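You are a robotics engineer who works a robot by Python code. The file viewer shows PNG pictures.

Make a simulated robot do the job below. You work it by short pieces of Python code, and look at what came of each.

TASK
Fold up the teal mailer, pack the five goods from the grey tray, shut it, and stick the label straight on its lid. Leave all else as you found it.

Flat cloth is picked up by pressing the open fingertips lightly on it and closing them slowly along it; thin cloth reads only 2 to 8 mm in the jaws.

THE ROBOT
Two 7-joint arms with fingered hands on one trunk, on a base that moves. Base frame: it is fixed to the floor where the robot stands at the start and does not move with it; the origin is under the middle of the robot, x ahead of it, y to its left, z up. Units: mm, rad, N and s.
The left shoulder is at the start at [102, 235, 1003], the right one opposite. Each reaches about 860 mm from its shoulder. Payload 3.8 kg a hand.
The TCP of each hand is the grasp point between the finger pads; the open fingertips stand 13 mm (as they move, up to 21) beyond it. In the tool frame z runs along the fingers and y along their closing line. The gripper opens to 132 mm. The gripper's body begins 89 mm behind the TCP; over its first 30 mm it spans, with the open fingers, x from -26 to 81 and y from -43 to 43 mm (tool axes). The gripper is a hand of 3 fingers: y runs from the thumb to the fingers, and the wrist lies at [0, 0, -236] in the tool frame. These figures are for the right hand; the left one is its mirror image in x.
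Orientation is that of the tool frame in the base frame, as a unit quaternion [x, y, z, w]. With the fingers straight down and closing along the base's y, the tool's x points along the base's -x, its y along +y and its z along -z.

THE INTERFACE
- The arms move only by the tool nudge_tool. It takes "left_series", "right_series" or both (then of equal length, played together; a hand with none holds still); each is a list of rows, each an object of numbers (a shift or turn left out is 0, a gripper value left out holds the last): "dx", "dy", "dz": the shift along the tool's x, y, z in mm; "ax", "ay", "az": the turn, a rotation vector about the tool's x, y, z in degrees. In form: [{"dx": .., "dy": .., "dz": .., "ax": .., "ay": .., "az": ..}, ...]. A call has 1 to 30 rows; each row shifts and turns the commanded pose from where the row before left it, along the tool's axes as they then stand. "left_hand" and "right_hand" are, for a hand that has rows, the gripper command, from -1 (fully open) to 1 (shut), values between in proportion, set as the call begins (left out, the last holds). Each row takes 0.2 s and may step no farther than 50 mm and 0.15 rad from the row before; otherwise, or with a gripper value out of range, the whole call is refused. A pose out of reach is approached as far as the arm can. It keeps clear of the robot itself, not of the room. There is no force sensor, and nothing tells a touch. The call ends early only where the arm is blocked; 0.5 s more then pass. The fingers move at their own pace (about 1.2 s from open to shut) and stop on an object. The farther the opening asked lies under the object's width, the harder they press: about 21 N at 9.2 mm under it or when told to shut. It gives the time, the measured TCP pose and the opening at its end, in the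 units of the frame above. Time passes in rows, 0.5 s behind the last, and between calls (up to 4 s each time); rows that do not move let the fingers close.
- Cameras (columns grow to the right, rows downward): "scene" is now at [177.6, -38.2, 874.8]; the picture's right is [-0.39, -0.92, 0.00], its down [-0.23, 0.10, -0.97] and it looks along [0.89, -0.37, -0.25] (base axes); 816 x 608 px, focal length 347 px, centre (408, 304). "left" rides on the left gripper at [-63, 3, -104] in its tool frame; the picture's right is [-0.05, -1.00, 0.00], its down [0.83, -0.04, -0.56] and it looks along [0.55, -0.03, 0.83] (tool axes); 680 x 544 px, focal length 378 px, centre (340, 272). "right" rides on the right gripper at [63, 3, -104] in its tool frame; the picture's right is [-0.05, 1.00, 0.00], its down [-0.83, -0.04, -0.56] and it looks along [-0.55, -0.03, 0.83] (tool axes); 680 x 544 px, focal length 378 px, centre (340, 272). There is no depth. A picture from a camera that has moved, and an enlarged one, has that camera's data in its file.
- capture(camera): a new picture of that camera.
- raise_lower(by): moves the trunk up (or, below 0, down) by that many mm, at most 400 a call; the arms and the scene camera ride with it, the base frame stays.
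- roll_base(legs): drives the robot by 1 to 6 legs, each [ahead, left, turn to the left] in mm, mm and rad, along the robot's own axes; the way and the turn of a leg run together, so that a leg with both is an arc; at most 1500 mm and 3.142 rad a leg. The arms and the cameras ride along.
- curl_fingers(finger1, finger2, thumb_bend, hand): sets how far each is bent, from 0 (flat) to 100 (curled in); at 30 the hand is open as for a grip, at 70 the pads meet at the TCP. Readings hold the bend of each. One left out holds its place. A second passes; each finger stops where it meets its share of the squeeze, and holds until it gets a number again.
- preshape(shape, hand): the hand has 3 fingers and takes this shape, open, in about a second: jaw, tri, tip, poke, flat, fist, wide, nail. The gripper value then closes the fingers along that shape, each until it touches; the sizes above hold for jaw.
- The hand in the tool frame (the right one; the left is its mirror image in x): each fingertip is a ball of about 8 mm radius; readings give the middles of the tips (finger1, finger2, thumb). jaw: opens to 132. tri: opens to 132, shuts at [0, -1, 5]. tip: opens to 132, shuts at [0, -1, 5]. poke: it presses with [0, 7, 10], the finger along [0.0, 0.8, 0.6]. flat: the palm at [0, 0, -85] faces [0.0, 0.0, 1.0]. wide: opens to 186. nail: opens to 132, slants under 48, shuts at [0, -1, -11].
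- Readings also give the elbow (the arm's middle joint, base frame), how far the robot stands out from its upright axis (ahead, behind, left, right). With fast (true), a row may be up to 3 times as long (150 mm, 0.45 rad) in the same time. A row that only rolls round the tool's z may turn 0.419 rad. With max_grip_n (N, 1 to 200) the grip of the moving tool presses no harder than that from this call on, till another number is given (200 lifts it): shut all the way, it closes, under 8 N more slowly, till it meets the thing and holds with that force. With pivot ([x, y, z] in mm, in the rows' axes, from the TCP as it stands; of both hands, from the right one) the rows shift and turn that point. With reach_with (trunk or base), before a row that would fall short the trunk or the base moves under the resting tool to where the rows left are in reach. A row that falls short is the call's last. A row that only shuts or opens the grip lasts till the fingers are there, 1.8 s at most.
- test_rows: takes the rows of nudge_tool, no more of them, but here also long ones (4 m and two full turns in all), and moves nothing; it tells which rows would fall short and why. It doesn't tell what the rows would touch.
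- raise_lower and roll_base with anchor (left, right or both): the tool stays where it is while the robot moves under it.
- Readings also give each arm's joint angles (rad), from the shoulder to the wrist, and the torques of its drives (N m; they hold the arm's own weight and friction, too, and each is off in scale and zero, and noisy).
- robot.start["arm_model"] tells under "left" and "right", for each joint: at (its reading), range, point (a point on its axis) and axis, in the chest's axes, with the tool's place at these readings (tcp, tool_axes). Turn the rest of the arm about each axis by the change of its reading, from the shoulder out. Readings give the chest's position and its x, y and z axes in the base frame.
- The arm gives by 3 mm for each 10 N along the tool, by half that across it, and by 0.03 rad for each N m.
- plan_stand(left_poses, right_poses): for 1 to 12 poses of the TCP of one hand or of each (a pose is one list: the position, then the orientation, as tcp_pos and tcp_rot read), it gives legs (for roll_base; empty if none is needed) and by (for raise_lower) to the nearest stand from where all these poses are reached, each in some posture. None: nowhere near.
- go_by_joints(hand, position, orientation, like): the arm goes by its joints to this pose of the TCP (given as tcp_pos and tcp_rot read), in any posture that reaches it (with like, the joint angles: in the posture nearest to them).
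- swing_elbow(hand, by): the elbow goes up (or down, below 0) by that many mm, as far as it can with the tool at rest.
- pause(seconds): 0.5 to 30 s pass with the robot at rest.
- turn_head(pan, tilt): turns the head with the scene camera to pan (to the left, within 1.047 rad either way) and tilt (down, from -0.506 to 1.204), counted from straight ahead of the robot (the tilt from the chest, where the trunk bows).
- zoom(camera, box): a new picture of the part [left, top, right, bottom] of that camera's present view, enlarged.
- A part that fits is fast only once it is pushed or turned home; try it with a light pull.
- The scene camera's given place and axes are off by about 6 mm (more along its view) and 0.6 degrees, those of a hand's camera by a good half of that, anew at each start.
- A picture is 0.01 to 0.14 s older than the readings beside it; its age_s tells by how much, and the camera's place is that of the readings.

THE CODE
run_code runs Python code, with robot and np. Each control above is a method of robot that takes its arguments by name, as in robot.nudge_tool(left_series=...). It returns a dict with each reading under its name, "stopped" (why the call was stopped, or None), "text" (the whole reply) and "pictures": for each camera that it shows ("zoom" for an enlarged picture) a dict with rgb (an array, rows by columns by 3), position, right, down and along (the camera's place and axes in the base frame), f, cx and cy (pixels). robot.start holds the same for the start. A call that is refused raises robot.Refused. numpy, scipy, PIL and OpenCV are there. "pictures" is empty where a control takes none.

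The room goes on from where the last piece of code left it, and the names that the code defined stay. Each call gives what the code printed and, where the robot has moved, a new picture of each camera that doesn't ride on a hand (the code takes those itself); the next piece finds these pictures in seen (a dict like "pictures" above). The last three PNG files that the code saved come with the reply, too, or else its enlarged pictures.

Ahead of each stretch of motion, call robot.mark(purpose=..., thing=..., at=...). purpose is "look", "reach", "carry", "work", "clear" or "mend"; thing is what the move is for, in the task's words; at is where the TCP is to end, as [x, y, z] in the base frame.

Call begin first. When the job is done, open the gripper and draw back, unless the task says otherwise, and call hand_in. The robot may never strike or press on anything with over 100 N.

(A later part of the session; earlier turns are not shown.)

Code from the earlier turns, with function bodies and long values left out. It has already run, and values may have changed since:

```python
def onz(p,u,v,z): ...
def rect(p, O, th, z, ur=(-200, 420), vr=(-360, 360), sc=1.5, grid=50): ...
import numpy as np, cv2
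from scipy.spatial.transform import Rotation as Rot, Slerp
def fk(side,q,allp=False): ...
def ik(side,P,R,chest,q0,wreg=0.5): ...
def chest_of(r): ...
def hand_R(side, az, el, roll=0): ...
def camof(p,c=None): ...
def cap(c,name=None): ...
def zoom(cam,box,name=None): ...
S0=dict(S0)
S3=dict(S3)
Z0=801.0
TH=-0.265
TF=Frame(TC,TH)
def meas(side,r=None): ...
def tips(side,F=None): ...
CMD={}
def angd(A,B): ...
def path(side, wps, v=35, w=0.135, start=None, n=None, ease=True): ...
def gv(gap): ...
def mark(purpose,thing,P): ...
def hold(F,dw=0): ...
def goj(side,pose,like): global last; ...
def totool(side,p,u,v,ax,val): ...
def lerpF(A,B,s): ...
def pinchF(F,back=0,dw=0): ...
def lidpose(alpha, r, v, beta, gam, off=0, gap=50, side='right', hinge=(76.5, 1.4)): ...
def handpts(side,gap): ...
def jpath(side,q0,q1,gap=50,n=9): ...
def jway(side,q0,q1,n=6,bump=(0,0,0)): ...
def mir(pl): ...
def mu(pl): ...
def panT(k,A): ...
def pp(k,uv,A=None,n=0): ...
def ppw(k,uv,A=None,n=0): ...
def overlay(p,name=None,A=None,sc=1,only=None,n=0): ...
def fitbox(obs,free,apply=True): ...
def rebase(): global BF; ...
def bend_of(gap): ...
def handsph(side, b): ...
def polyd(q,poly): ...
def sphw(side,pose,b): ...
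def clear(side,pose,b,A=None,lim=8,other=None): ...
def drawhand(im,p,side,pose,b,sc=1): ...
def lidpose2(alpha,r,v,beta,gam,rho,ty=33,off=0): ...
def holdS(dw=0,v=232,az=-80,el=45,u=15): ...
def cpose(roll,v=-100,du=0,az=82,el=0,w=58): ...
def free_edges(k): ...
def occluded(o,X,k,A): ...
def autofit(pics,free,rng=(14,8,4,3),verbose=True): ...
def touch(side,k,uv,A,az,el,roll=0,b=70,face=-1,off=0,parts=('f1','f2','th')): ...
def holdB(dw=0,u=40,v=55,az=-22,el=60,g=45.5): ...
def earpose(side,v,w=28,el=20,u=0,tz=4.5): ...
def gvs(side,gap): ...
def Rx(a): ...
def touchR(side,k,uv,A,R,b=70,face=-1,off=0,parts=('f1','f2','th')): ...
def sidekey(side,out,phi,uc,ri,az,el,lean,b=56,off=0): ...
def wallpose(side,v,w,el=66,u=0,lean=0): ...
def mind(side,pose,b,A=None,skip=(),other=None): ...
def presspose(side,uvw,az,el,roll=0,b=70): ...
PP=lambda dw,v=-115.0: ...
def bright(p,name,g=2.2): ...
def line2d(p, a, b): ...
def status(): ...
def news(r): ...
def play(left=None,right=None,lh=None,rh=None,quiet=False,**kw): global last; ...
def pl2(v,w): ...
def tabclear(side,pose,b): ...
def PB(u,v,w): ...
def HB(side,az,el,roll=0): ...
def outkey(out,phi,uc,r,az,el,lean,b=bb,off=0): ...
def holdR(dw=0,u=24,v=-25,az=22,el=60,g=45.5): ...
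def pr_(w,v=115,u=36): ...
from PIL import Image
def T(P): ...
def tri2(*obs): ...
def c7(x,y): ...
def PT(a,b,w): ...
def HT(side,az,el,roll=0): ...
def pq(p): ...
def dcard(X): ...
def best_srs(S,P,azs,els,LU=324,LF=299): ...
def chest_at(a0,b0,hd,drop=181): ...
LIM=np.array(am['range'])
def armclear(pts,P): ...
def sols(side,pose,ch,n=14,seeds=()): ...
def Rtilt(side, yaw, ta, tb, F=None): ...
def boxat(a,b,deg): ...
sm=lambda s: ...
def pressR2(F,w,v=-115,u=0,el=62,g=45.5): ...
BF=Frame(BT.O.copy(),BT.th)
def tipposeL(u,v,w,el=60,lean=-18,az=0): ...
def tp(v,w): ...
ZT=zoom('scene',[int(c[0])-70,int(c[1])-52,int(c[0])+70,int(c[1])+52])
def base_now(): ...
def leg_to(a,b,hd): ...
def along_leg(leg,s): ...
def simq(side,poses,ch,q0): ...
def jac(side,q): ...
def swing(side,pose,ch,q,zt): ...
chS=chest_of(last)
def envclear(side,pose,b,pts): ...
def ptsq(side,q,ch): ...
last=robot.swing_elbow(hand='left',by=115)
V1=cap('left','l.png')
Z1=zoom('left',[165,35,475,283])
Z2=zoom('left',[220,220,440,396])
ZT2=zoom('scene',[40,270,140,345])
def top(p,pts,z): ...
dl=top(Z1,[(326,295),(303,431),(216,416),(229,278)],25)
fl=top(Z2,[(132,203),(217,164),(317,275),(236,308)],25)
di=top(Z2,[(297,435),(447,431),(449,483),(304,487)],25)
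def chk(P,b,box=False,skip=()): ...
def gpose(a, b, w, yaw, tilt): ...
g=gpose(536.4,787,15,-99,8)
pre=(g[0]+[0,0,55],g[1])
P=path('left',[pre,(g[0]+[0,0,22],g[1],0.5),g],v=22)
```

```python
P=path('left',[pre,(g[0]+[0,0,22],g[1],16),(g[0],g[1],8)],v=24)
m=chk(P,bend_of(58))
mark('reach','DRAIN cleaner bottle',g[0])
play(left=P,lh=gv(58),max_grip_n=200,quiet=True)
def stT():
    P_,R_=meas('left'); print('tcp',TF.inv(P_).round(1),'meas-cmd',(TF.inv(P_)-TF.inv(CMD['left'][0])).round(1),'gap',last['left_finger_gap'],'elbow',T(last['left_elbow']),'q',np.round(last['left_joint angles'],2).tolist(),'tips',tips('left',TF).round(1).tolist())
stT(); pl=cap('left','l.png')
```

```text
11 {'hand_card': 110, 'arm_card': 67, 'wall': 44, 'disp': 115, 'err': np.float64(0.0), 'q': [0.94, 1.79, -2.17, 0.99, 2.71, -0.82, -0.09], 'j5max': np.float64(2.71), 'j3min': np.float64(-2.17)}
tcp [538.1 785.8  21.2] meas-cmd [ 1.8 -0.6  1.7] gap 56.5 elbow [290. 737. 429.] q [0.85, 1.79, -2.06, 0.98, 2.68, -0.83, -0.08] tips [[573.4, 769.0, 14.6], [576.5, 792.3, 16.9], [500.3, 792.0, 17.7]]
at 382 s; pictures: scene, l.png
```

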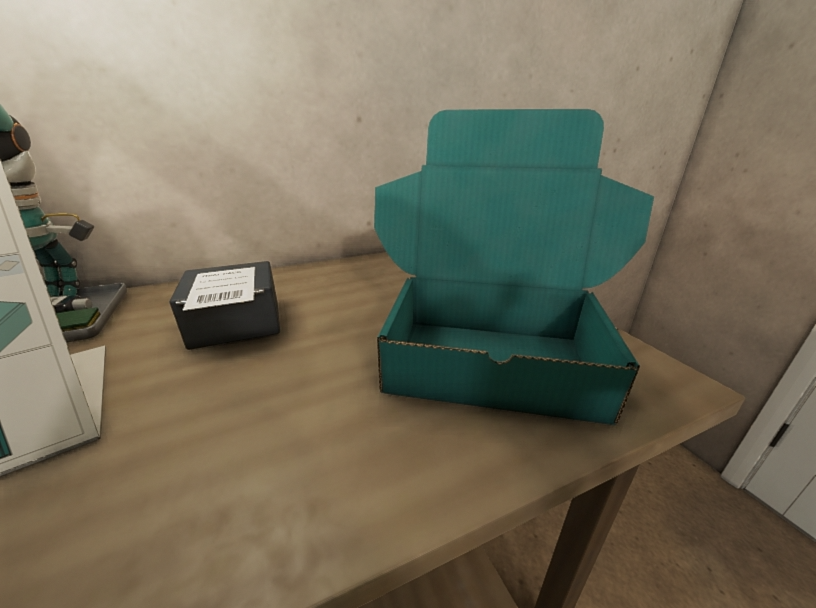

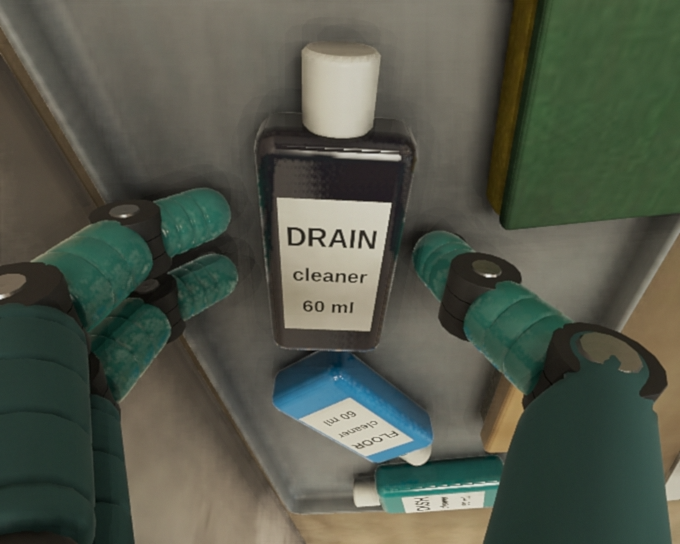

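```python
g2=(g[0]+TF.R@[-1,0,-1],g[1])
play(left=[g2]*4,lh=1,quiet=True); stT()
def bpose(u,v,w,yaw,tilt,lean=0):
    R=BF.R@Rx(lean)@hand_R('left',yaw,90+tilt); return PB(u,v,w)-R@[0,0,4.5],R
pl_=bpose(15,63,21.5,180,8,16)
above=bpose(10,52,115,180,8,12)
W=[(g[0]+[0,0,45],g[1],14),(PT(520,745,115),gpose(0,0,0,-103,6)[1]),(PT(440,585,160),gpose(0,0,0,-115,4)[1]),(PT(270,400,165),gpose(0,0,0,-165,4)[1]),above]
PC=path('left',W,v=38,start=g2)
m=chk(PC,bend_of(41),True)
PD=path('left',[bpose(14,58,60,180,8,16),(pl_[0],pl_[1],8)],v=18,start=above)
for p in PD: print(BF.inv(p[0]).round(0),mind('left',p,bend_of(41)),mind('left',p,bend_of(48)))
```

```text
tcp [536.3 786.9  19.6] meas-cmd [1.  0.6 1.1] gap 36.9 elbow [290. 737. 429.] q [0.85, 1.79, -2.06, 0.99, 2.69, -0.83, -0.08] tips [[561.4, 772.5, 12.5], [565.4, 795.3, 15.7], [509.1, 791.8, 15.5]]
25 {'hand_card': 72, 'arm_card': 69, 'wall': 47, 'disp': 61, 'err': np.float64(0.0), 'q': [1.44, 1.14, -1.35, 1.76, 1.44, -1.59, -0.05], 'j5max': np.float64(2.67), 'j3min': np.float64(-2.07), 'box': (47.1, 'thT-spL')}
[ 10.  52. 109.] (39.1, 'thT-inL') (37.6, 'thT-spL')
[12. 54. 89.] (25.4, 'thT-inL') (23.1, 'thT-inL')
[13. 56. 72.] (19.7, 'thD-inL') (16.4, 'thT-inL')
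[14. 57. 60.] (17.4, 'thD-inL') (14.7, 'thD-inL')
[14. 58. 49.] (13.9, 'thM-inL') (12.7, 'thM-inL')
[15. 60. 40.] (9.6, 'thM-inL') (8.6, 'thM-inL')
[15. 61. 32.] (6.1, 'thM-inL') (5.5, 'thM-inL')
[15. 61. 27.] (2.3, 'f1T-base') (1.5, 'f1T-base')
[14. 62. 26.] (0.9, 'f1T-base') (0.2, 'f1T-base')
at 383 s; pictures: scene
```

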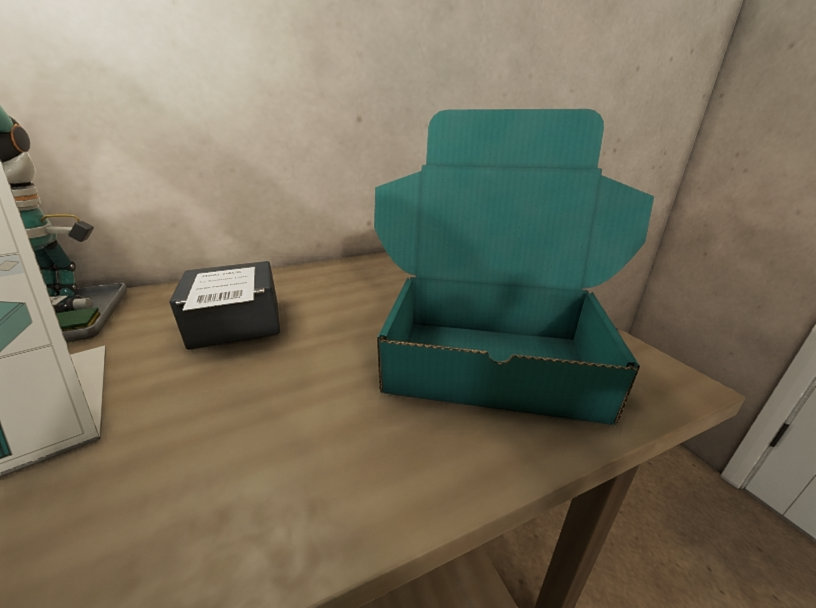

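```python
mark('carry','DRAIN cleaner bottle',pl_[0])
play(left=PC,quiet=True); stT()
pl=cap('left','l.png'); ps=cap('scene'); autofit([ps],['du','dv','dth'],rng=(8,5,3))
```

```text
tcp [198.8 261.2 121.6] meas-cmd [ 2.4 -0.8  2.2] gap 36.9 elbow [270. 506. 403.] q [1.43, 1.14, -1.35, 1.74, 1.44, -1.59, -0.06] tips [[176.3, 247.3, 109.5], [195.7, 234.1, 112.3], [214.1, 283.9, 123.1]]
du=-0.1(0.3) dv=-0.1(0.3) dth=-0.0(0.1) n 132 med 0.50
at 389 s; pictures: scene, l.png
```

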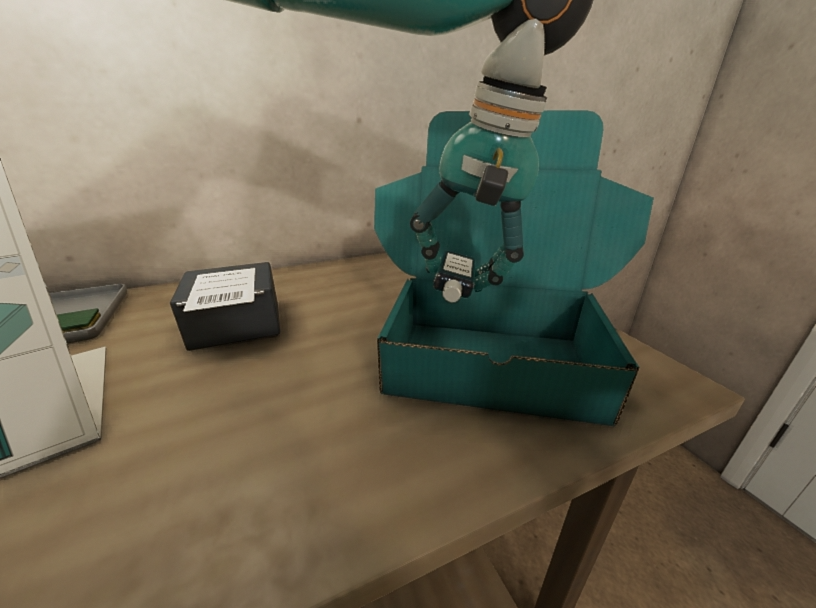

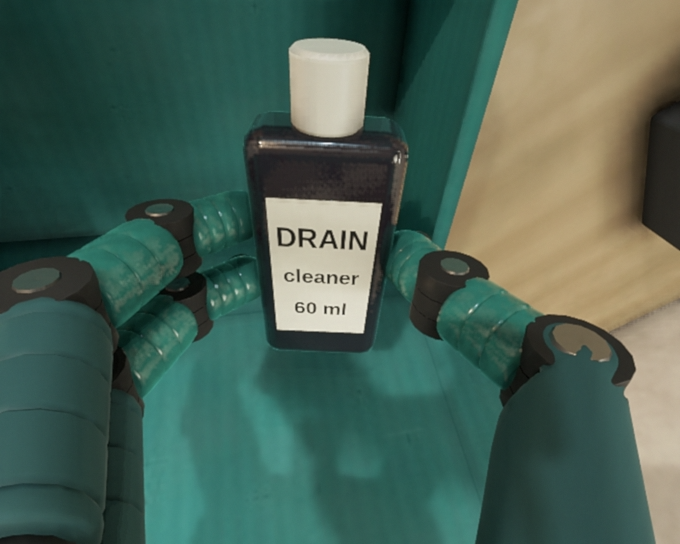

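```python
pl_=bpose(15,62.5,21,180,8,16)
PD=path('left',[bpose(13,57,60,180,8,16),(pl_[0],pl_[1],8)],v=18)
play(left=PD,quiet=True); print(tips('left',BF).round(1))
mark('clear','DRAIN cleaner bottle',above[0])
play(left=[pl_]*2,lh=gv(47),quiet=True); print(last['left_finger_gap'])
pl=cap('left','l.png')
def back_path(up,gp,yawb=-165):
    pre=(gp[0]+[0,0,60],gp[1])
    Rm=Rot.from_matrix([gpose(0,0,0,-110,4)[1],gp[1]]).mean().as_matrix()
    W=up+[(PT(270,400,160),gpose(0,0,0,yawb,4)[1]),(PT(440,585,165),gpose(0,0,0,-110,4)[1]),(PT(505,(TF.inv(gp[0])[1]+640)/2,140),Rm),pre]
    return path('left',W,v=42),pre
up=[(bpose(13,55,60,180,8,16)[0],pl_[1],14),above]
for tilt,ta in ((8,0),(14,0),(10,8)):
    gF=gpose(534.6,892.2,14.5,-56.7,tilt); R_=TF.R@Rot.from_rotvec(np.radians(ta)*np.array([np.cos(np.radians(-56.7)),np.sin(np.radians(-56.7)),0])).as_matrix()@TF.R.T@gF[1]
    gF=(PT(534.6,892.2,14.5)-R_@[0,0,4.5],R_); print((TF.R.T@R_)[:,2].round(2))
    PBk,pre=back_path(up,gF); chk(PBk+path('left',[gF],v=15,start=pre),bend_of(58))
```

```text
[[ 4.8 39.5 12.8]
 [28.2 39.2 15.6]
 [15.6 89.9 30.1]]
45.6
[-0.1  0.1 -1. ]
32 {'hand_card': 68, 'arm_card': 16, 'wall': 34, 'disp': 65, 'err': np.float64(0.0), 'q': [0.02, 1.54, -1.21, 0.38, 2.72, -1.22, 0.37], 'j5max': np.float64(2.84), 'j3min': np.float64(-2.08)}
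[-0.1  0.2 -1. ]
32 {'hand_card': 68, 'arm_card': -9, 'wall': 24, 'disp': 66, 'err': np.float64(3.1), 'q': [0.22, 1.45, -1.59, 0.19, 2.83, -1.33, 0.36], 'j5max': np.float64(2.84), 'j3min': np.float64(-1.99)}
[ 0.   0.2 -1. ]
33 {'hand_card': 67, 'arm_card': 58, 'wall': 46, 'disp': 66, 'err': np.float64(0.0), 'q': [0.3, 1.75, -1.71, 0.82, 2.84, -0.86, 0.48], 'j5max': np.float64(2.84), 'j3min': np.float64(-2.19)}
at 393 s; pictures: scene, l.png
```

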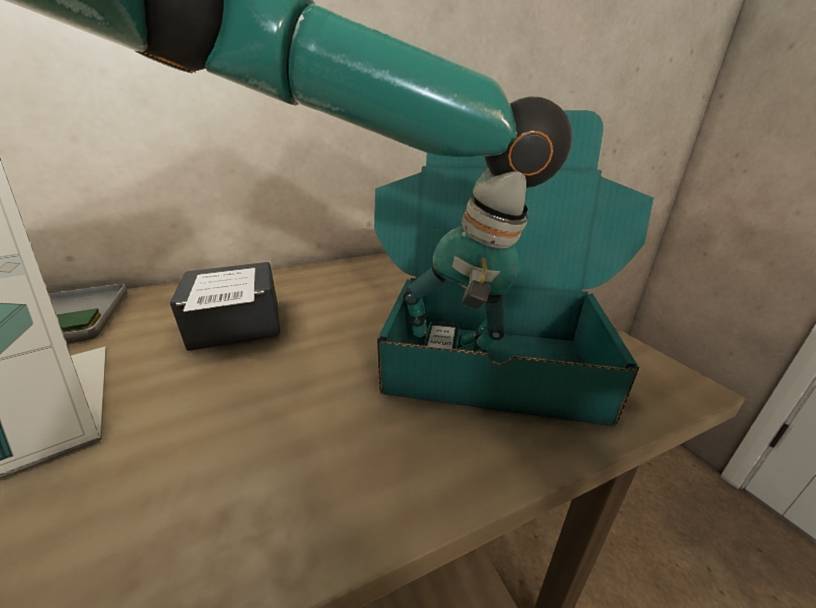

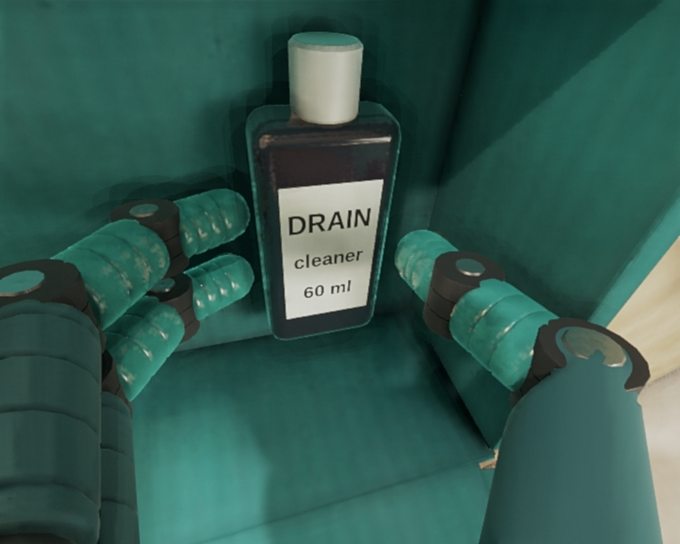

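```python
def gpose2(a,b,w,yaw,tilt,lean):
    R=hand_R('left',yaw,90+tilt); R=TF.R@Rot.from_rotvec(np.radians(lean)*np.array([np.cos(np.radians(yaw)),np.sin(np.radians(yaw)),0])).as_matrix()@R
    return PT(a,b,w)-R@[0,0,4.5],R
for tilt,ta in ((10,10),(14,10),(18,10),(14,13),(18,13),(22,13)):
    gF=gpose2(534.6,892.2,17,-56.7,tilt,ta); print(tilt,ta,end=' ')
    PBk,pre=back_path(up,gF); chk(PBk+path('left',[gF],v=15,start=pre),bend_of(54))
```

```text
10 10 33 {'hand_card': 67, 'arm_card': 62, 'wall': 50, 'disp': 66, 'err': np.float64(0.0), 'q': [0.45, 1.78, -1.89, 0.9, 2.84, -0.78, 0.5], 'j5max': np.float64(2.84), 'j3min': np.float64(-2.21)}
14 10 33 {'hand_card': 67, 'arm_card': 58, 'wall': 44, 'disp': 66, 'err': np.float64(0.0), 'q': [0.64, 1.73, -2.12, 0.83, 2.83, -0.84, 0.54], 'j5max': np.float64(2.83), 'j3min': np.float64(-2.13)}
18 10 33 {'hand_card': 67, 'arm_card': 50, 'wall': 38, 'disp': 66, 'err': np.float64(0.0), 'q': [0.6, 1.69, -2.04, 0.77, 2.72, -0.92, 0.61], 'j5max': np.float64(2.72), 'j3min': np.float64(-2.05)}
14 13 33 {'hand_card': 67, 'arm_card': 60, 'wall': 49, 'disp': 66, 'err': np.float64(0.0), 'q': [0.69, 1.77, -2.13, 0.93, 2.71, -0.75, 0.64], 'j5max': np.float64(2.71), 'j3min': np.float64(-2.13)}
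18 13 33 {'hand_card': 67, 'arm_card': 55, 'wall': 43, 'disp': 66, 'err': np.float64(0.0), 'q': [0.65, 1.73, -2.05, 0.87, 2.6, -0.84, 0.72], 'j5max': np.float64(2.6), 'j3min': np.float64(-2.05)}
22 13 33 {'hand_card': 67, 'arm_card': 47, 'wall': 37, 'disp': 66, 'err': np.float64(0.0), 'q': [0.61, 1.68, -1.98, 0.79, 2.52, -0.93, 0.77], 'j5max': np.float64(2.52), 'j3min': np.float64(-1.99)}
at 393 s; pictures: none, as the robot has not moved
```

```python
gF=gpose2(534.6,892.2,17,-56.7,13,11)
PBk,pre=back_path(up,gF); chk(PBk,bend_of(54),True,('base',))
mark('reach','FLOOR cleaner bottle',gF[0])
play(left=PBk[:6],quiet=True); play(left=PBk[6:],lh=gv(56),quiet=True); stT()
V2=cap('left','l.png')
im=rect(V2,TF.O,TH,Z0+25,ur=(400,620),vr=(800,1050),sc=4,grid=20); Image.fromarray(im).save('c.png')
```

```text
28 {'hand_card': 67, 'arm_card': 69, 'wall': 47, 'disp': 66, 'err': np.float64(0.0), 'q': [0.82, 1.91, -2.12, 0.97, 2.6, -0.88, 0.63], 'j5max': np.float64(2.6), 'j3min': np.float64(-2.12), 'box': (3.8, 'thM-inL')}
tcp [536.  891.8  82.1] meas-cmd [1.6 0.9 0.8] gap 55.5 elbow [278. 761. 464.] q [0.82, 1.91, -2.12, 0.97, 2.61, -0.88, 0.61] tips [[572.7, 902.6, 81.8], [558.2, 921.8, 87.4], [506.3, 873.3, 71.1]]
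at 399 s; pictures: scene, l.png, c.png
```

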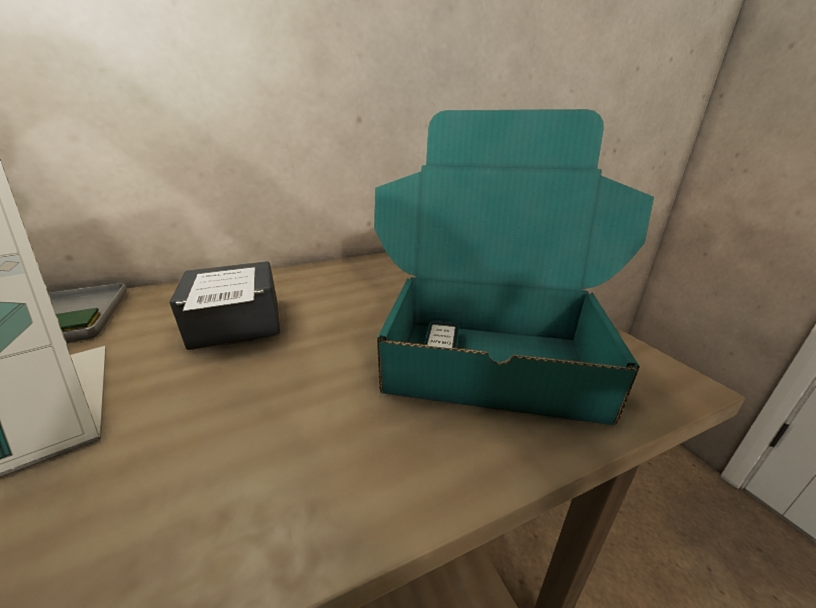

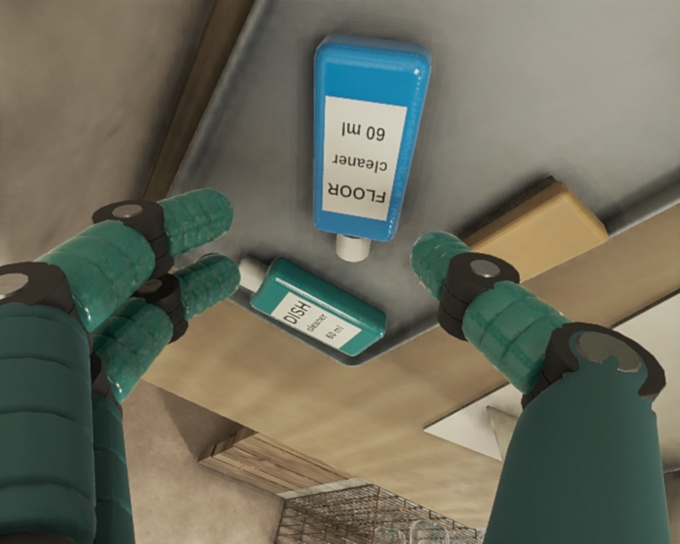

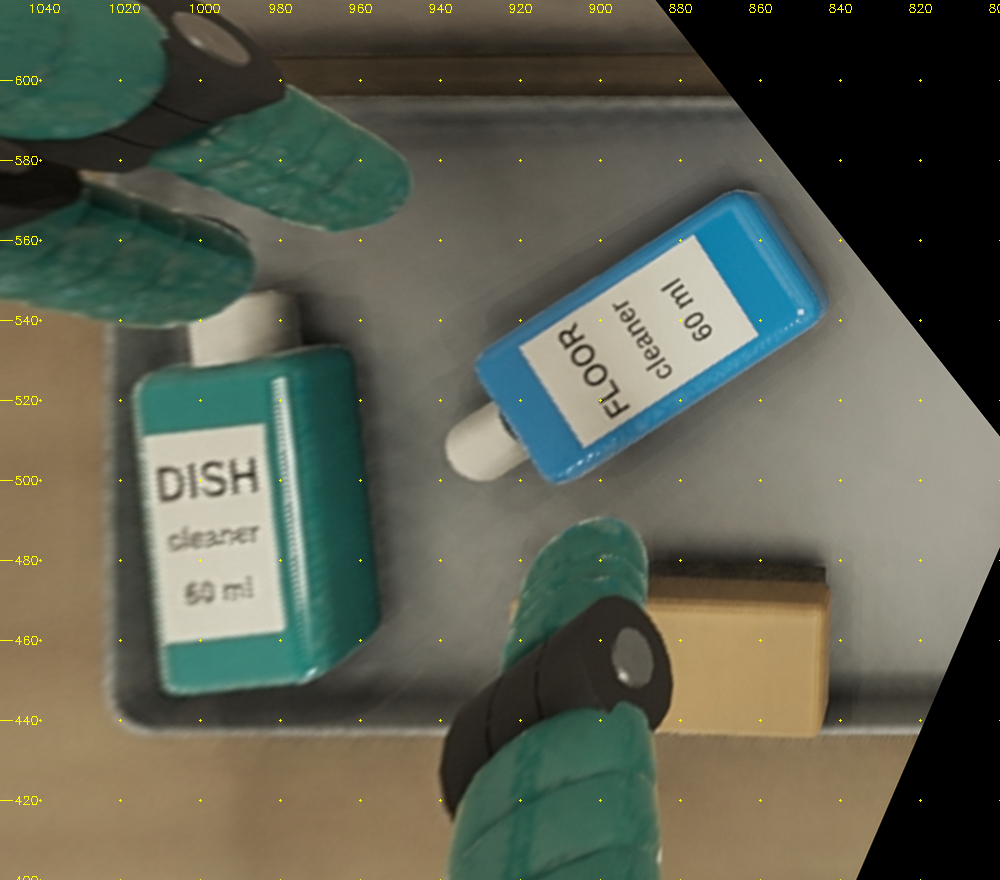

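```python
gF=gpose2(533.3,891,18.5,-56.7,13,11)
P=path('left',[(gF[0]+[0,0,20],gF[1],16),(gF[0],gF[1],8)],v=20); chk(P,bend_of(56))
play(left=P,quiet=True); stT()
gF2=(gF[0]-[0,0,1.5],gF[1])
play(left=[gF2]*3,lh=1,quiet=True); stT(); pl=cap('left','l.png')
```

```text
6 {'hand_card': 152, 'arm_card': 61, 'wall': 47, 'disp': 222, 'err': np.float64(0.0), 'q': [0.68, 1.76, -2.15, 0.89, 2.82, -0.79, 0.54], 'j5max': np.float64(2.82), 'j3min': np.float64(-2.15)}
tcp [534.4 889.3  26.9] meas-cmd [ 1.3 -0.4  4.1] gap 55.5 elbow [294. 749. 421.] q [0.57, 1.77, -1.99, 0.9, 2.75, -0.8, 0.58] tips [[571.1, 900.0, 26.7], [556.6, 919.3, 32.2], [504.6, 870.9, 15.9]]
tcp [535.3 888.3  23.6] meas-cmd [ 2.2 -1.4  2.3] gap 38.4 elbow [289. 750. 416.] q [0.57, 1.77, -1.99, 0.9, 2.75, -0.8, 0.58] tips [[564.5, 894.8, 20.9], [552.2, 915.0, 25.1], [511.8, 874.2, 14.2]]
at 402 s; pictures: scene, l.png
```

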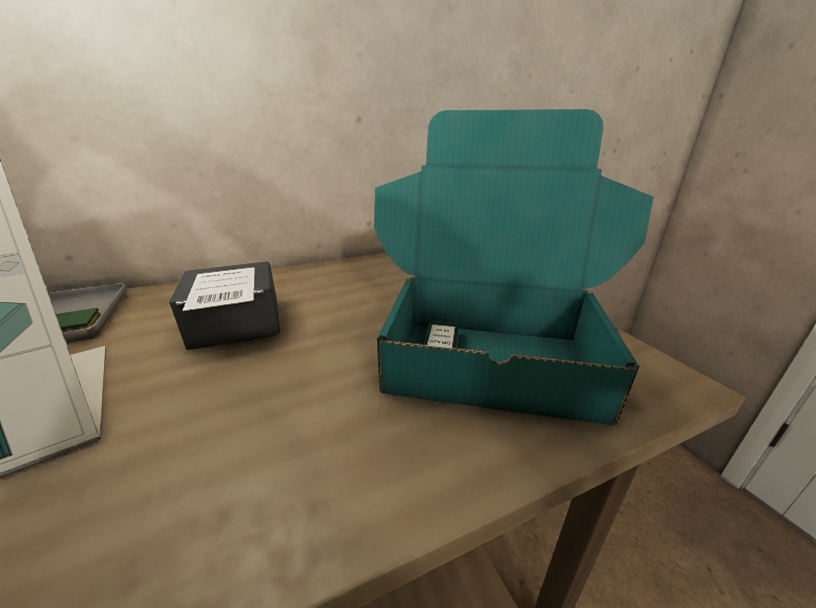

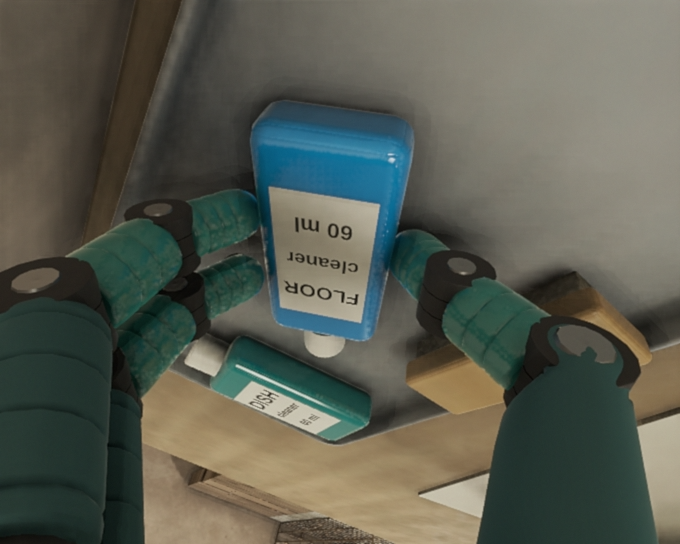

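```python
pl_=bpose(-3,-62.5,20,180,13,-16); above=bpose(-3,-50,115,180,13,-13)
def carry_path(gp,above,yawb=-165):
    Rm=Rot.from_matrix([gpose(0,0,0,-110,4)[1],gp[1]]).mean().as_matrix()
    W=[(gp[0]+[0,0,45],gp[1],14),(PT(505,(TF.inv(gp[0])[1]+640)/2,130),Rm),(PT(440,585,160),gpose(0,0,0,-115,6)[1]),(PT(260,390,165),gpose(0,0,0,yawb,8)[1]),above]
    return path('left',W,v=38)
PC=carry_path(gF2,above); m=chk(PC,bend_of(41),True)
mark('carry','FLOOR cleaner bottle',pl_[0])
if m['arm_card']>45 and m['err']<3:
    play(left=PC,quiet=True); stT()
pl=cap('left','l.png')
PD=path('left',[bpose(-3,-57,60,180,13,-16),(pl_[0],pl_[1],8)],v=18)
for p in PD: print(BF.inv(p[0]).round(0),mind('left',p,bend_of(41)),mind('left',p,bend_of(47)))
```

```text
27 {'hand_card': 68, 'arm_card': 64, 'wall': 48, 'disp': 61, 'err': np.float64(0.0), 'q': [1.24, 1.1, -1.1, 1.87, 1.22, -1.32, 0.12], 'j5max': np.float64(2.75), 'j3min': np.float64(-1.99), 'box': (47.0, 'f1T-inR')}
tcp [131.2 185.8 122.7] meas-cmd [ 2.1 -0.9  3.4] gap 36.4 elbow [274. 513. 355.] q [1.22, 1.1, -1.07, 1.87, 1.22, -1.34, 0.1] tips [[106.9, 168.6, 121.5], [128.1, 159.9, 126.5], [145.9, 205.8, 113.7]]
[ -4. -50. 110.] (39.1, 'f1T-inR') (37.8, 'f1T-inR')
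[ -4. -52.  91.] (26.6, 'f1T-inR') (24.5, 'f1T-inR')
[ -4. -54.  75.] (20.8, 'f1T-inR') (17.9, 'f1T-inR')
[ -4. -56.  63.] (18.0, 'f1D-inR') (15.7, 'f1D-inR')
[ -4. -57.  53.] (15.6, 'f1M-inR') (13.9, 'f1M-inR')
[ -4. -58.  44.] (13.6, 'f1M-inR') (11.9, 'f1M-inR')
[ -4. -60.  36.] (11.7, 'f1M-inR') (10.2, 'f1M-inR')
[ -4. -60.  30.] (6.4, 'thT-base') (5.7, 'thT-base')
[ -4. -61.  25.] (2.2, 'thT-base') (1.5, 'thT-base')
[ -4. -61.  24.] (1.0, 'thT-base') (0.4, 'thT-base')
at 408 s; pictures: scene, l.png
```

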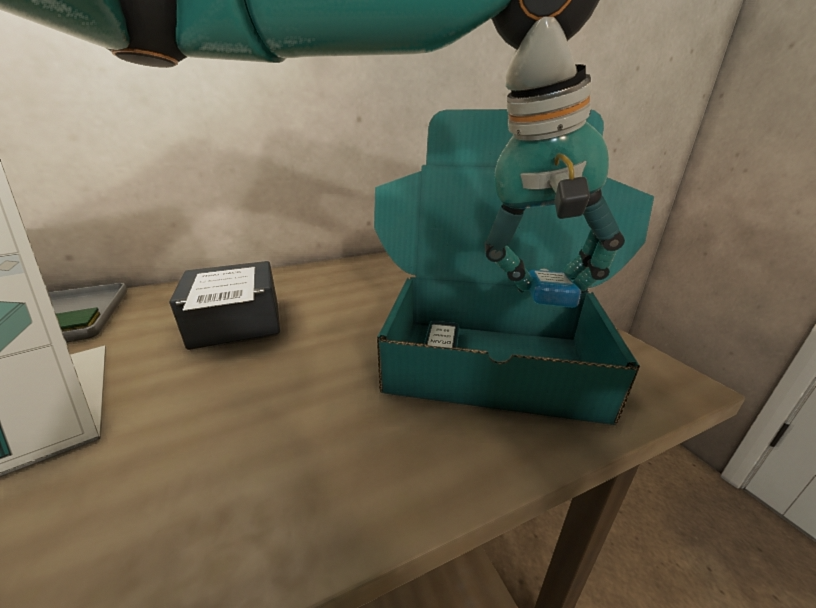

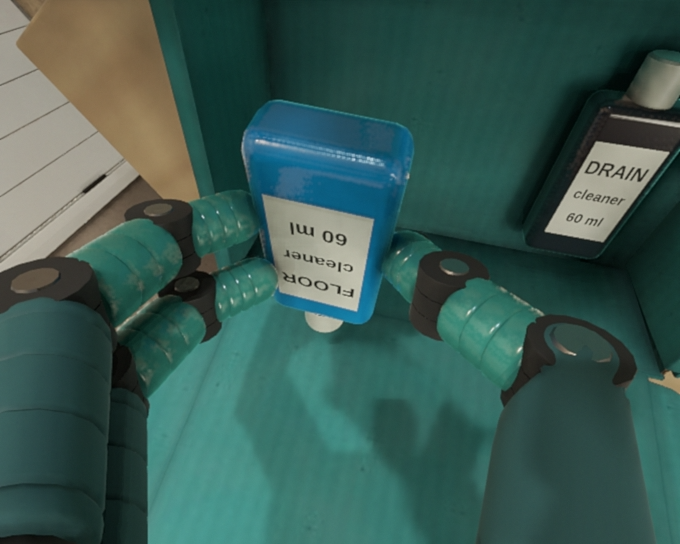

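```python
play(left=PD,quiet=True); print(tips('left',BF).round(1))
mark('clear','FLOOR cleaner bottle',above[0])
play(left=[pl_]*2,lh=gv(48),quiet=True); print(last['left_finger_gap'])
pl=cap('left','l.png')
up=[(bpose(-3,-55,60,180,13,-16)[0],pl_[1],14),above]
def back_path2(up,gp,hpre=55):
    pre=(gp[0]+[0,0,hpre],gp[1])
    W=up+[(PT(270,410,160),gpose(0,0,0,-190,8)[1]),(PT(470,590,165),gpose(0,0,0,-160,2)[1]),(PT(510,780,130),gpose2(0,0,0,-165,6,-8)[1]),pre]
    return path('left',W,v=42),pre
for tilt,ln in ((12,-5),(18,-5),(12,-10),(18,-10),(24,-8)):
    gD=gpose2(489,988,18,-174.7,tilt,ln); print(tilt,ln,(TF.R.T@gD[1])[:,2].round(2),end=' ')
    PBk,pre=back_path2(up,gD); chk(PBk+path('left',[gD],v=15,start=pre),bend_of(60))
```

```text
[[-15.5 -90.5  26.9]
 [  6.7 -84.9  32.5]
 [ -4.2 -37.6  17.4]]
47.3
12 -5 [ 0.2  0.1 -1. ] 36 {'hand_card': 52, 'arm_card': 53, 'wall': 92, 'disp': 64, 'err': np.float64(48.3), 'q': [1.01, 2.05, -2.55, 1.35, 2.84, -0.31, -1.69], 'j5max': np.float64(2.84), 'j3min': np.float64(-2.55)}
18 -5 [ 0.3  0.1 -0.9] 36 {'hand_card': 52, 'arm_card': 41, 'wall': 91, 'disp': 64, 'err': np.float64(45.6), 'q': [1.0, 2.07, -2.55, 1.42, 2.84, -0.18, -1.69], 'j5max': np.float64(2.84), 'j3min': np.float64(-2.55)}
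12 -10 [ 0.2  0.2 -1. ] 36 {'hand_card': 52, 'arm_card': 52, 'wall': 92, 'disp': 64, 'err': np.float64(36.1), 'q': [0.96, 2.0, -2.55, 1.33, 2.84, -0.3, -1.67], 'j5max': np.float64(2.84), 'j3min': np.float64(-2.55)}
18 -10 [ 0.3  0.2 -0.9] 36 {'hand_card': 52, 'arm_card': 39, 'wall': 91, 'disp': 64, 'err': np.float64(33.1), 'q': [0.96, 2.02, -2.55, 1.4, 2.84, -0.16, -1.67], 'j5max': np.float64(2.84), 'j3min': np.float64(-2.55)}
24 -8 [ 0.4  0.2 -0.9] 36 {'hand_card': 42, 'arm_card': 26, 'wall': 91, 'disp': 64, 'err': np.float64(37.4), 'q': [0.96, 2.04, -2.55, 1.47, 2.84, -0.02, -1.66], 'j5max': np.float64(2.84), 'j3min': np.float64(-2.55)}
at 412 s; pictures: scene, l.png
```

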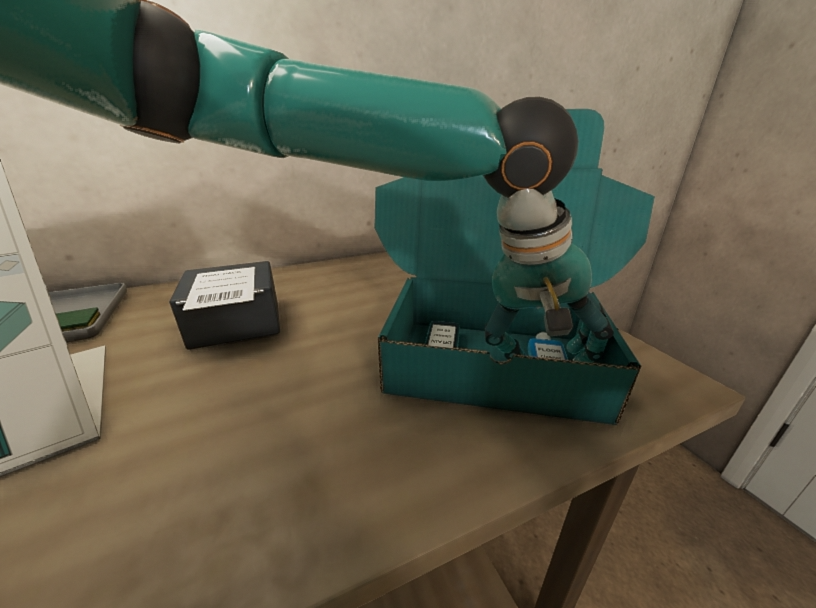

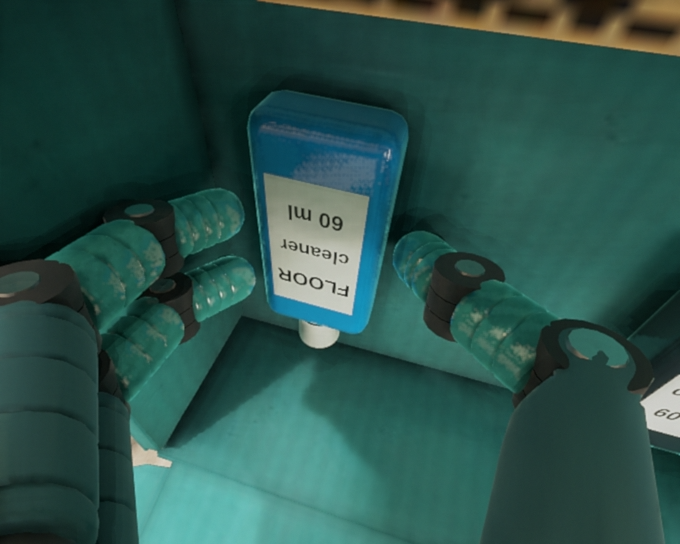

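```python
def circle(pose,ch,q0,nst=26,st=0.12):
    q,e,pts=ik('left',*pose,ch,np.array(q0,float)); out=[]
    if e>1: return out
    out.append((q,pts))
    for sg in (1,-1):
        qq=q.copy(); n_prev=None
        for i in range(nst):
            n=np.linalg.svd(jac('left',qq))[2][-1]
            n=n*sg if n_prev is None else n*np.sign(n@n_prev); n_prev=n
            q2,e,p2=ik('left',*pose,ch,qq+st*n)
            if e>1 or np.linalg.norm(q2-qq)<st*0.3: break
            qq=q2; out.append((q2,p2))
    return out
for tilt,ln in ((10,-3),(10,-8),(8,-13),(14,-8)):
    gD=gpose2(489,988,18,-174.7,tilt,ln)
    for nm,seed in (('neg',[1.9,2.3,-2.4,0.9,1.7,-0.9,-1.4]),('neg2',[-0.8,2.0,-0.3,0.9,2.0,-0.8,-1.4]),('pos',[0.2,1.8,-1.8,1.0,0.2,0.6,1.4])):
        o=circle(gD,chS,seed)
        o=sorted([(envclear('left',gD,50,p)['arm_card'],q.round(2).tolist(),T(p[3]).tolist()) for q,p in o],reverse=True)
        print(tilt,ln,nm,len(o),o[:1])
```

```text
10 -3 neg 0 []
10 -3 neg2 0 []
10 -3 pos 26 [(56, [-0.47, 1.79, -1.34, 1.01, 0.59, 0.7, 0.79], [267.0, 809.0, 428.0])]
10 -8 neg 0 []
10 -8 neg2 0 []
10 -8 pos 26 [(58, [-0.4, 1.82, -1.37, 1.07, 0.44, 0.6, 0.9], [270.0, 799.0, 436.0])]
8 -13 neg 0 []
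8 -13 neg2 3 [(58, [-1.08, 1.73, -0.38, 1.04, 2.84, -0.58, -1.72], [254.0, 830.0, 441.0])]
8 -13 pos 27 [(59, [-0.39, 1.83, -1.31, 1.07, 0.14, 0.57, 1.14], [271.0, 795.0, 437.0])]
14 -8 neg 0 []
14 -8 neg2 0 []
14 -8 pos 24 [(53, [-0.57, 1.85, -1.22, 1.16, 0.6, 0.49, 0.74], [268.0, 798.0, 446.0])]
at 412 s; pictures: none, as the robot has not moved
```

```python
from scipy.optimize import least_squares
from scipy.interpolate import PchipInterpolator
def qvia(P,qref,fix,ch):
    free=[i for i in range(7) if i not in fix]
    def mk(x):
        q=np.array(qref,float); q[free]=x
        for i,v in fix.items(): q[i]=v
        return q
    def f(x):
        q=mk(x); P_,_=fk('left',q); return np.r_[(ch[1]@P_+ch[0]-P),8*(q-np.array(qref))[free]]
    return mk(least_squares(f,np.array(qref,float)[free]).x)
def jrows(qs,ch,v=42,w=0.13,side='left'):
    qs=np.array(qs); d=np.r_[0,np.cumsum(np.linalg.norm(np.diff(qs,axis=0),axis=1))]; sp=PchipInterpolator(d,qs)
    tt=np.linspace(0,d[-1],400); PS=[]
    for t in tt:
        P_,R_=fk(side,sp(t)); PS.append((ch[1]@P_+ch[0],ch[1]@R_))
    c=np.r_[0,np.cumsum([max(np.linalg.norm(b[0]-a[0])/v,np.linalg.norm(Rot.from_matrix(a[1].T@b[1]).as_rotvec())/w) for a,b in zip(PS,PS[1:])])]
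    n=int(np.ceil(c[-1])); return [PS[min(399,np.searchsorted(c,x))] for x in np.linspace(0,c[-1],n+1)[1:]]
gD=gpose2(489,988,18,-174.7,10,-6); preD=(gD[0]+TF.R@[0,-8,60],gD[1])
PU=path('left',up,v=30); qA=simq('left',PU,chS,last['left_joint angles'])[-1][0]
qC=ik('left',*preD,chS,np.array([0.4,1.9,-1.9,1.05,0.4,0.7,0.85]))[0]; print(qA.round(2),qC.round(2))
qB1=qvia(PT(250,370,165),[1.3,1.6,-1.4,2.0,1.1,-0.8,0.2],{4:1.1,5:-0.75,6:0.2},chS)
qB2=qvia(PT(440,570,175),[1.1,2.1,-1.7,1.9,0.9,-0.15,0.4],{4:0.9,5:-0.15,6:0.4},chS)
qB3=qvia(PT(510,790,130),[0.7,2.1,-1.8,1.5,0.65,0.4,0.6],{4:0.65,5:0.4,6:0.6},chS)
for q_ in (qB1,qB2,qB3): print(q_.round(2))
PJ=jrows([qA,qB1,qB2,qB3,qC],chS)
o=simq('left',PJ,chS,qA)
for (q_,e,pts),p in list(zip(o,PJ))[::2]+[(o[-1],PJ[-1])]: print(T(p[0]),(TF.R.T@p[1][:,2]).round(1),q_.round(2),round(e,1),T(pts[3]),envclear('left',p,bend_of(66),pts),mind('left',p,bend_of(66))[0])
```

```text
[ 1.2  1.1 -1.1  1.9  1.2 -1.4  0.1] [ 0.2  2.  -2.1  1.1  0.5  0.7  0.8]
[ 1.3  2.  -1.4  2.4  1.1 -0.8  0.2]
[ 1.   2.4 -1.7  2.1  0.9 -0.1  0.4]
[ 0.6  2.3 -1.9  1.6  0.7  0.4  0.6]
[150. 219. 136.] [ 0.1 -0.4 -0.9] [ 1.2  1.2 -1.   2.   1.2 -1.3  0.1] 0.0 [289. 555. 368.] {'hand_card': 375, 'arm_card': 117, 'wall': 450, 'disp': 222} 79.3
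[188. 291. 151.] [ 0.1 -0.4 -0.9] [ 1.1  1.5 -1.   2.3  1.2 -1.2  0.1] 0.0 [304. 646. 410.] {'hand_card': 301, 'arm_card': 104, 'wall': 413, 'disp': 157} 51.7
[234. 356. 161.] [ 0.2 -0.5 -0.9] [ 0.9  1.9 -1.   2.4  1.1 -0.8  0.2] 0.0 [281. 733. 478.] {'hand_card': 228, 'arm_card': 164, 'wall': 374, 'disp': 96} 82.9
[300. 407. 171.] [ 0.2 -0.5 -0.8] [ 0.9  2.1 -1.2  2.4  1.1 -0.5  0.3] 0.0 [243. 781. 527.] {'hand_card': 161, 'arm_card': 155, 'wall': 317, 'disp': 58} 73.9
[361. 463. 175.] [ 0.3 -0.5 -0.8] [ 0.9  2.3 -1.4  2.3  0.9 -0.3  0.5] 0.0 [215. 807. 550.] {'hand_card': 99, 'arm_card': 93, 'wall': 261, 'disp': 59} 111.1
[412. 525. 178.] [ 0.4 -0.5 -0.8] [ 1.   2.4 -1.6  2.2  0.8 -0.2  0.5] 0.0 [192. 830. 557.] {'hand_card': 38, 'arm_card': 32, 'wall': 213, 'disp': 62} 178.0
[452. 593. 168.] [ 0.5 -0.5 -0.8] [ 1.   2.4 -1.8  2.1  0.8 -0.1  0.5] 0.0 [183. 840. 558.] {'hand_card': -5, 'arm_card': -15, 'wall': 169, 'disp': 61} 254.6
[484. 666. 148.] [ 0.5 -0.4 -0.8] [ 0.8  2.4 -1.8  1.9  0.8  0.1  0.5] 0.0 [191. 826. 562.] {'hand_card': 9, 'arm_card': 17, 'wall': 137, 'disp': 73} 332.9
[504. 745. 134.] [ 0.4 -0.3 -0.8] [ 0.7  2.3 -1.9  1.7  0.7  0.3  0.6] 0.0 [205. 809. 561.] {'hand_card': 44, 'arm_card': 50, 'wall': 116, 'disp': 121} 411.1
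[512. 825. 126.] [ 0.4 -0.2 -0.9] [ 0.6  2.3 -2.   1.5  0.6  0.5  0.6] 0.0 [221. 796. 551.] {'hand_card': 67, 'arm_card': 79, 'wall': 107, 'disp': 193} 483.7
[506. 905. 107.] [ 0.3 -0.  -1. ] [ 0.4  2.1 -2.   1.3  0.5  0.6  0.7] 0.0 [244. 785. 522.] {'hand_card': 86, 'arm_card': 98, 'wall': 111, 'disp': 265} 552.5
[488. 979.  82.] [ 0.2  0.1 -1. ] [ 0.3  2.  -2.1  1.1  0.5  0.7  0.8] 0.0 [265. 782. 477.] {'hand_card': 100, 'arm_card': 97, 'wall': 125, 'disp': 325} 615.6
[488. 979.  82.] [ 0.2  0.1 -1. ] [ 0.3  2.  -2.1  1.1  0.5  0.7  0.8] 0.0 [265. 782. 477.] {'hand_card': 100, 'arm_card': 97, 'wall': 125, 'disp': 325} 615.6
at 412 s; pictures: none, as the robot has not moved
```

```python
p1=(PT(270,410,165),gpose(0,0,0,-190,6)[1]); p2=(PT(470,600,215),gpose2(0,0,0,-165,8,0)[1])
PA=path('left',up+[p1,p2],v=40); oA=simq('left',PA,chS,last['left_joint angles']); qa=oA[-1][0]; print(qa.round(2))
q1_=oA[len(oA)*2//3][0]
def evalvia(PB2,j5c,show=False):
    qB2=qvia(PT(*PB2),[0.9,2.3,-1.7,1.7,j5c,-0.1,0.1],{4:j5c,5:-0.1,6:0.05},chS)
    qB3=qvia(PT(525,915,165),[0.5,2.2,-1.9,1.3,0.8,0.45,0.55],{4:0.85,5:0.45,6:0.5},chS)
    PJ=jrows([qa,qB2,qB3,qC],chS); o=simq('left',PJ,chS,qa)
    C=[envclear('left',p,bend_of(66),x[2]) for x,p in zip(o,PJ)]; m={k:min(c[k] for c in C) for k in C[0]}
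    print(PB2,j5c,qB2.round(2),len(PJ),m,o[-1][0].round(2),round(max(x[1] for x in o),1))
    if show:
        for (q_,e,pts),p,c in zip(o,PJ,C): print(T(p[0]),(TF.R.T@p[1][:,2]).round(1),q_.round(2),T(pts[3]),c)
    return PJ
for PB2 in ((540,760,250),(550,800,240),(535,780,285)):
    PJ=evalvia(PB2,1.3)
```

```text
[ 0.9  2.2 -1.3  1.6  1.9 -1.2 -0.4]
(540, 760, 250) 1.3 [ 0.8  2.6 -1.8  1.9  1.3 -0.1  0.1] 13 {'hand_card': 39, 'arm_card': 81, 'wall': 68, 'disp': 127} [-0.   2.  -1.8  1.1  0.6  0.7  0.8] 3.4
(550, 800, 240) 1.3 [ 0.8  2.5 -1.8  1.8  1.3 -0.1  0.1] 12 {'hand_card': 50, 'arm_card': 73, 'wall': 56, 'disp': 125} [ 1.8  2.5 -2.5  1.   2.  -0.9 -1.5] 0.1
(535, 780, 285) 1.3 [ 0.8  2.7 -1.8  1.9  1.3 -0.1  0.1] 14 {'hand_card': 48, 'arm_card': 88, 'wall': 74, 'disp': 132} [-0.5  2.  -1.4  1.1  0.6  0.7  0.8] 28.3
at 412 s; pictures: none, as the robot has not moved
```

```python
def jline(q0,q1,b,show=False,n=12):
    C=[];A=[]
    for s in np.linspace(0,1,n+1):
        pose,pts=ptsq('left',q0+(q1-q0)*s,chS); c=envclear('left',pose,b,pts); C.append(c); A.append(T(pose[0]))
        if show: print(round(s,2),T(pose[0]),(TF.R.T@pose[1][:,2]).round(1),c)
    return {k:min(c[k] for c in C) for k in C[0]},int(min(a[2] for a in A))
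for Ps,ts,Pe,te in [((500,690,230),20,(490,970,120),18),((490,690,250),25,(480,970,140),22),((485,700,240),15,(470,975,130),15),((500,720,260),30,(490,970,150),25)]:
    ps_=gpose2(*Ps,-165,ts,0); pe_=gpose2(*Pe,-174.7,te,-4)
    PA=path('left',up+[p1,(PT(460,570,205),gpose2(0,0,0,-168,10,0)[1]),ps_],v=40); oA=simq('left',PA,chS,last['left_joint angles']); qs_=oA[-1][0]
    mA=min(min(envclear('left',p,bend_of(66),x[2])[k] for k in('hand_card','arm_card')) for x,p in zip(oA,PA))
    qe_=ik('left',*pe_,chS,np.array([qs_[0]-0.2,2.1,qs_[2]-0.3,1.2,0.5,0.6,0.8]))[0]
    print(Ps,ts,Pe,te,mA,qs_.round(2),qe_.round(2),jline(qs_,qe_,bend_of(66)))
```

```text
(500, 690, 230) 20 (490, 970, 120) 18 58 [ 0.9  2.4 -1.4  1.7  1.8 -1.  -0.5] [ 0.5  2.2 -2.2  1.3  0.5  0.6  0.7] ({'hand_card': 50, 'arm_card': 85, 'wall': 2, 'disp': 149}, 124)
(490, 690, 250) 25 (480, 970, 140) 22 58 [ 0.9  2.5 -1.4  1.9  1.7 -0.9 -0.3] [ 0.6  2.3 -2.2  1.5  0.5  0.4  0.7] ({'hand_card': 47, 'arm_card': 81, 'wall': 26, 'disp': 164}, 144)
(485, 700, 240) 15 (470, 975, 130) 15 66 [ 1.   2.4 -1.4  1.7  2.  -1.  -0.6] [ 0.5  2.2 -2.2  1.4  0.4  0.6  0.8] ({'hand_card': 55, 'arm_card': 91, 'wall': -1, 'disp': 160}, 134)
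(500, 720, 260) 30 (490, 970, 150) 25 56 [ 0.9  2.5 -1.4  1.9  1.7 -0.9 -0.3] [ 0.6  2.3 -2.2  1.5  0.5  0.4  0.6] ({'hand_card': 51, 'arm_card': 85, 'wall': 32, 'disp': 186}, 154)
at 412 s; pictures: none, as the robot has not moved
```

```python
print([T(onz(S3,x,y,0)).tolist() for x,y in [(575,338),(620,338),(664,338)]])
print([T(onz(S0,x,y,0)).tolist() for x,y in [(490,503),(712,485),(300,520),(60,572)]])
print('V1 table edge',[T(onz(V1,x,y,Z0)).tolist() for x,y in [(152,30),(200,230),(254,455)]], 'wall/floor',[T(onz(V1,x,y,0)).tolist() for x,y in [(290,462),(287,540)]])
X,e=tri2((ZT,543,110),(S3,44,73)); print(T(X),e)
```

```text
[[638.0, -500.0, -801.0], [638.0, -673.0, -801.0], [638.0, -841.0, -801.0]]
[[655.0, -73.0, -801.0], [628.0, -838.0, -801.0], [670.0, 509.0, -801.0], [590.0, 1086.0, -801.0]]
V1 table edge [[616.0, 692.0, 0.0], [616.0, 838.0, 0.0], [615.0, 1281.0, 0.0]] wall/floor [[714.0, 3290.0, -801.0], [816.0, 5135.0, -801.0]]
[578. 833.  88.] [13.9, 13.9]
at 412 s; pictures: none, as the robot has not moved
```

```python
from scipy.optimize import minimize
def ik_b(pose,ch,q0,mg=0.06,neg=True):
    lo=LIM[:,0]+mg; hi=LIM[:,1]-mg; hi=hi.copy()
    if neg: hi[5]=-0.1
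    def f(q):
        P_,R_=fk('left',q); return np.r_[ch[1]@P_+ch[0]-pose[0],200*Rot.from_matrix(pose[1].T@ch[1]@R_).as_rotvec()]
    r=least_squares(f,np.clip(q0,lo+1e-3,hi-1e-3),bounds=(lo,hi),max_nfev=60); return r.x,np.linalg.norm(r.fun)
seeds={'left-elbow':[1.9,2.4,-2.45,0.9,2.0,-0.9,-1.4],'low-j1':[-0.9,1.8,-0.5,1.0,2.7,-0.6,-1.6],'mid':[0.8,1.9,-2.3,1.0,2.75,-0.6,-1.6]}
for b_,w_ in ((988,19),(960,17)):
  for tilt in (4,10,16):
    for ln in (-10,-14,-18):
        gD=gpose2(487,b_,w_,-174.7,tilt,ln); r=[]
        for nm,sd in seeds.items():
            q_,e=ik_b(gD,chS,np.array(sd))
            if e<1: pose,pts=ptsq('left',q_,chS); r.append((nm,envclear('left',gD,50,pts)['arm_card'],q_.round(1).tolist()))
        print(b_,tilt,ln,r)
```

```text
988 4 -10 [('low-j1', 57, [-1.0, 1.6, -0.3, 0.9, 2.7, -0.8, -1.7])]
988 4 -14 [('low-j1', 59, [-0.9, 1.7, -0.5, 1.0, 2.8, -0.7, -1.7]), ('mid', 59, [-0.9, 1.7, -0.5, 1.0, 2.8, -0.7, -1.7])]
988 4 -18 [('low-j1', 57, [-0.9, 1.7, -0.5, 1.0, 2.6, -0.7, -1.6]), ('mid', 58, [-0.7, 1.8, -0.8, 1.0, 2.8, -0.7, -1.6])]
988 10 -10 []
988 10 -14 []
988 10 -18 [('low-j1', 55, [-1.1, 1.8, -0.5, 1.1, 2.8, -0.5, -1.6]), ('mid', 55, [-1.1, 1.8, -0.5, 1.1, 2.8, -0.5, -1.6])]
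988 16 -10 []
988 16 -14 []
988 16 -18 []
960 4 -10 []
960 4 -14 [('mid', 61, [-0.9, 1.8, -0.6, 1.0, 2.8, -0.7, -1.6])]
960 4 -18 [('low-j1', 59, [-0.8, 1.8, -0.7, 1.1, 2.7, -0.6, -1.5])]
960 10 -10 []
960 10 -14 []
960 10 -18 [('low-j1', 54, [-1.1, 1.9, -0.5, 1.2, 2.8, -0.4, -1.5]), ('mid', 54, [-1.0, 1.9, -0.5, 1.2, 2.8, -0.4, -1.5])]
960 16 -10 []
960 16 -14 []
960 16 -18 [('mid', 41, [0.9, 1.9, -2.5, 1.3, 2.8, -0.2, -1.6])]
at 412 s; pictures: none, as the robot has not moved
```

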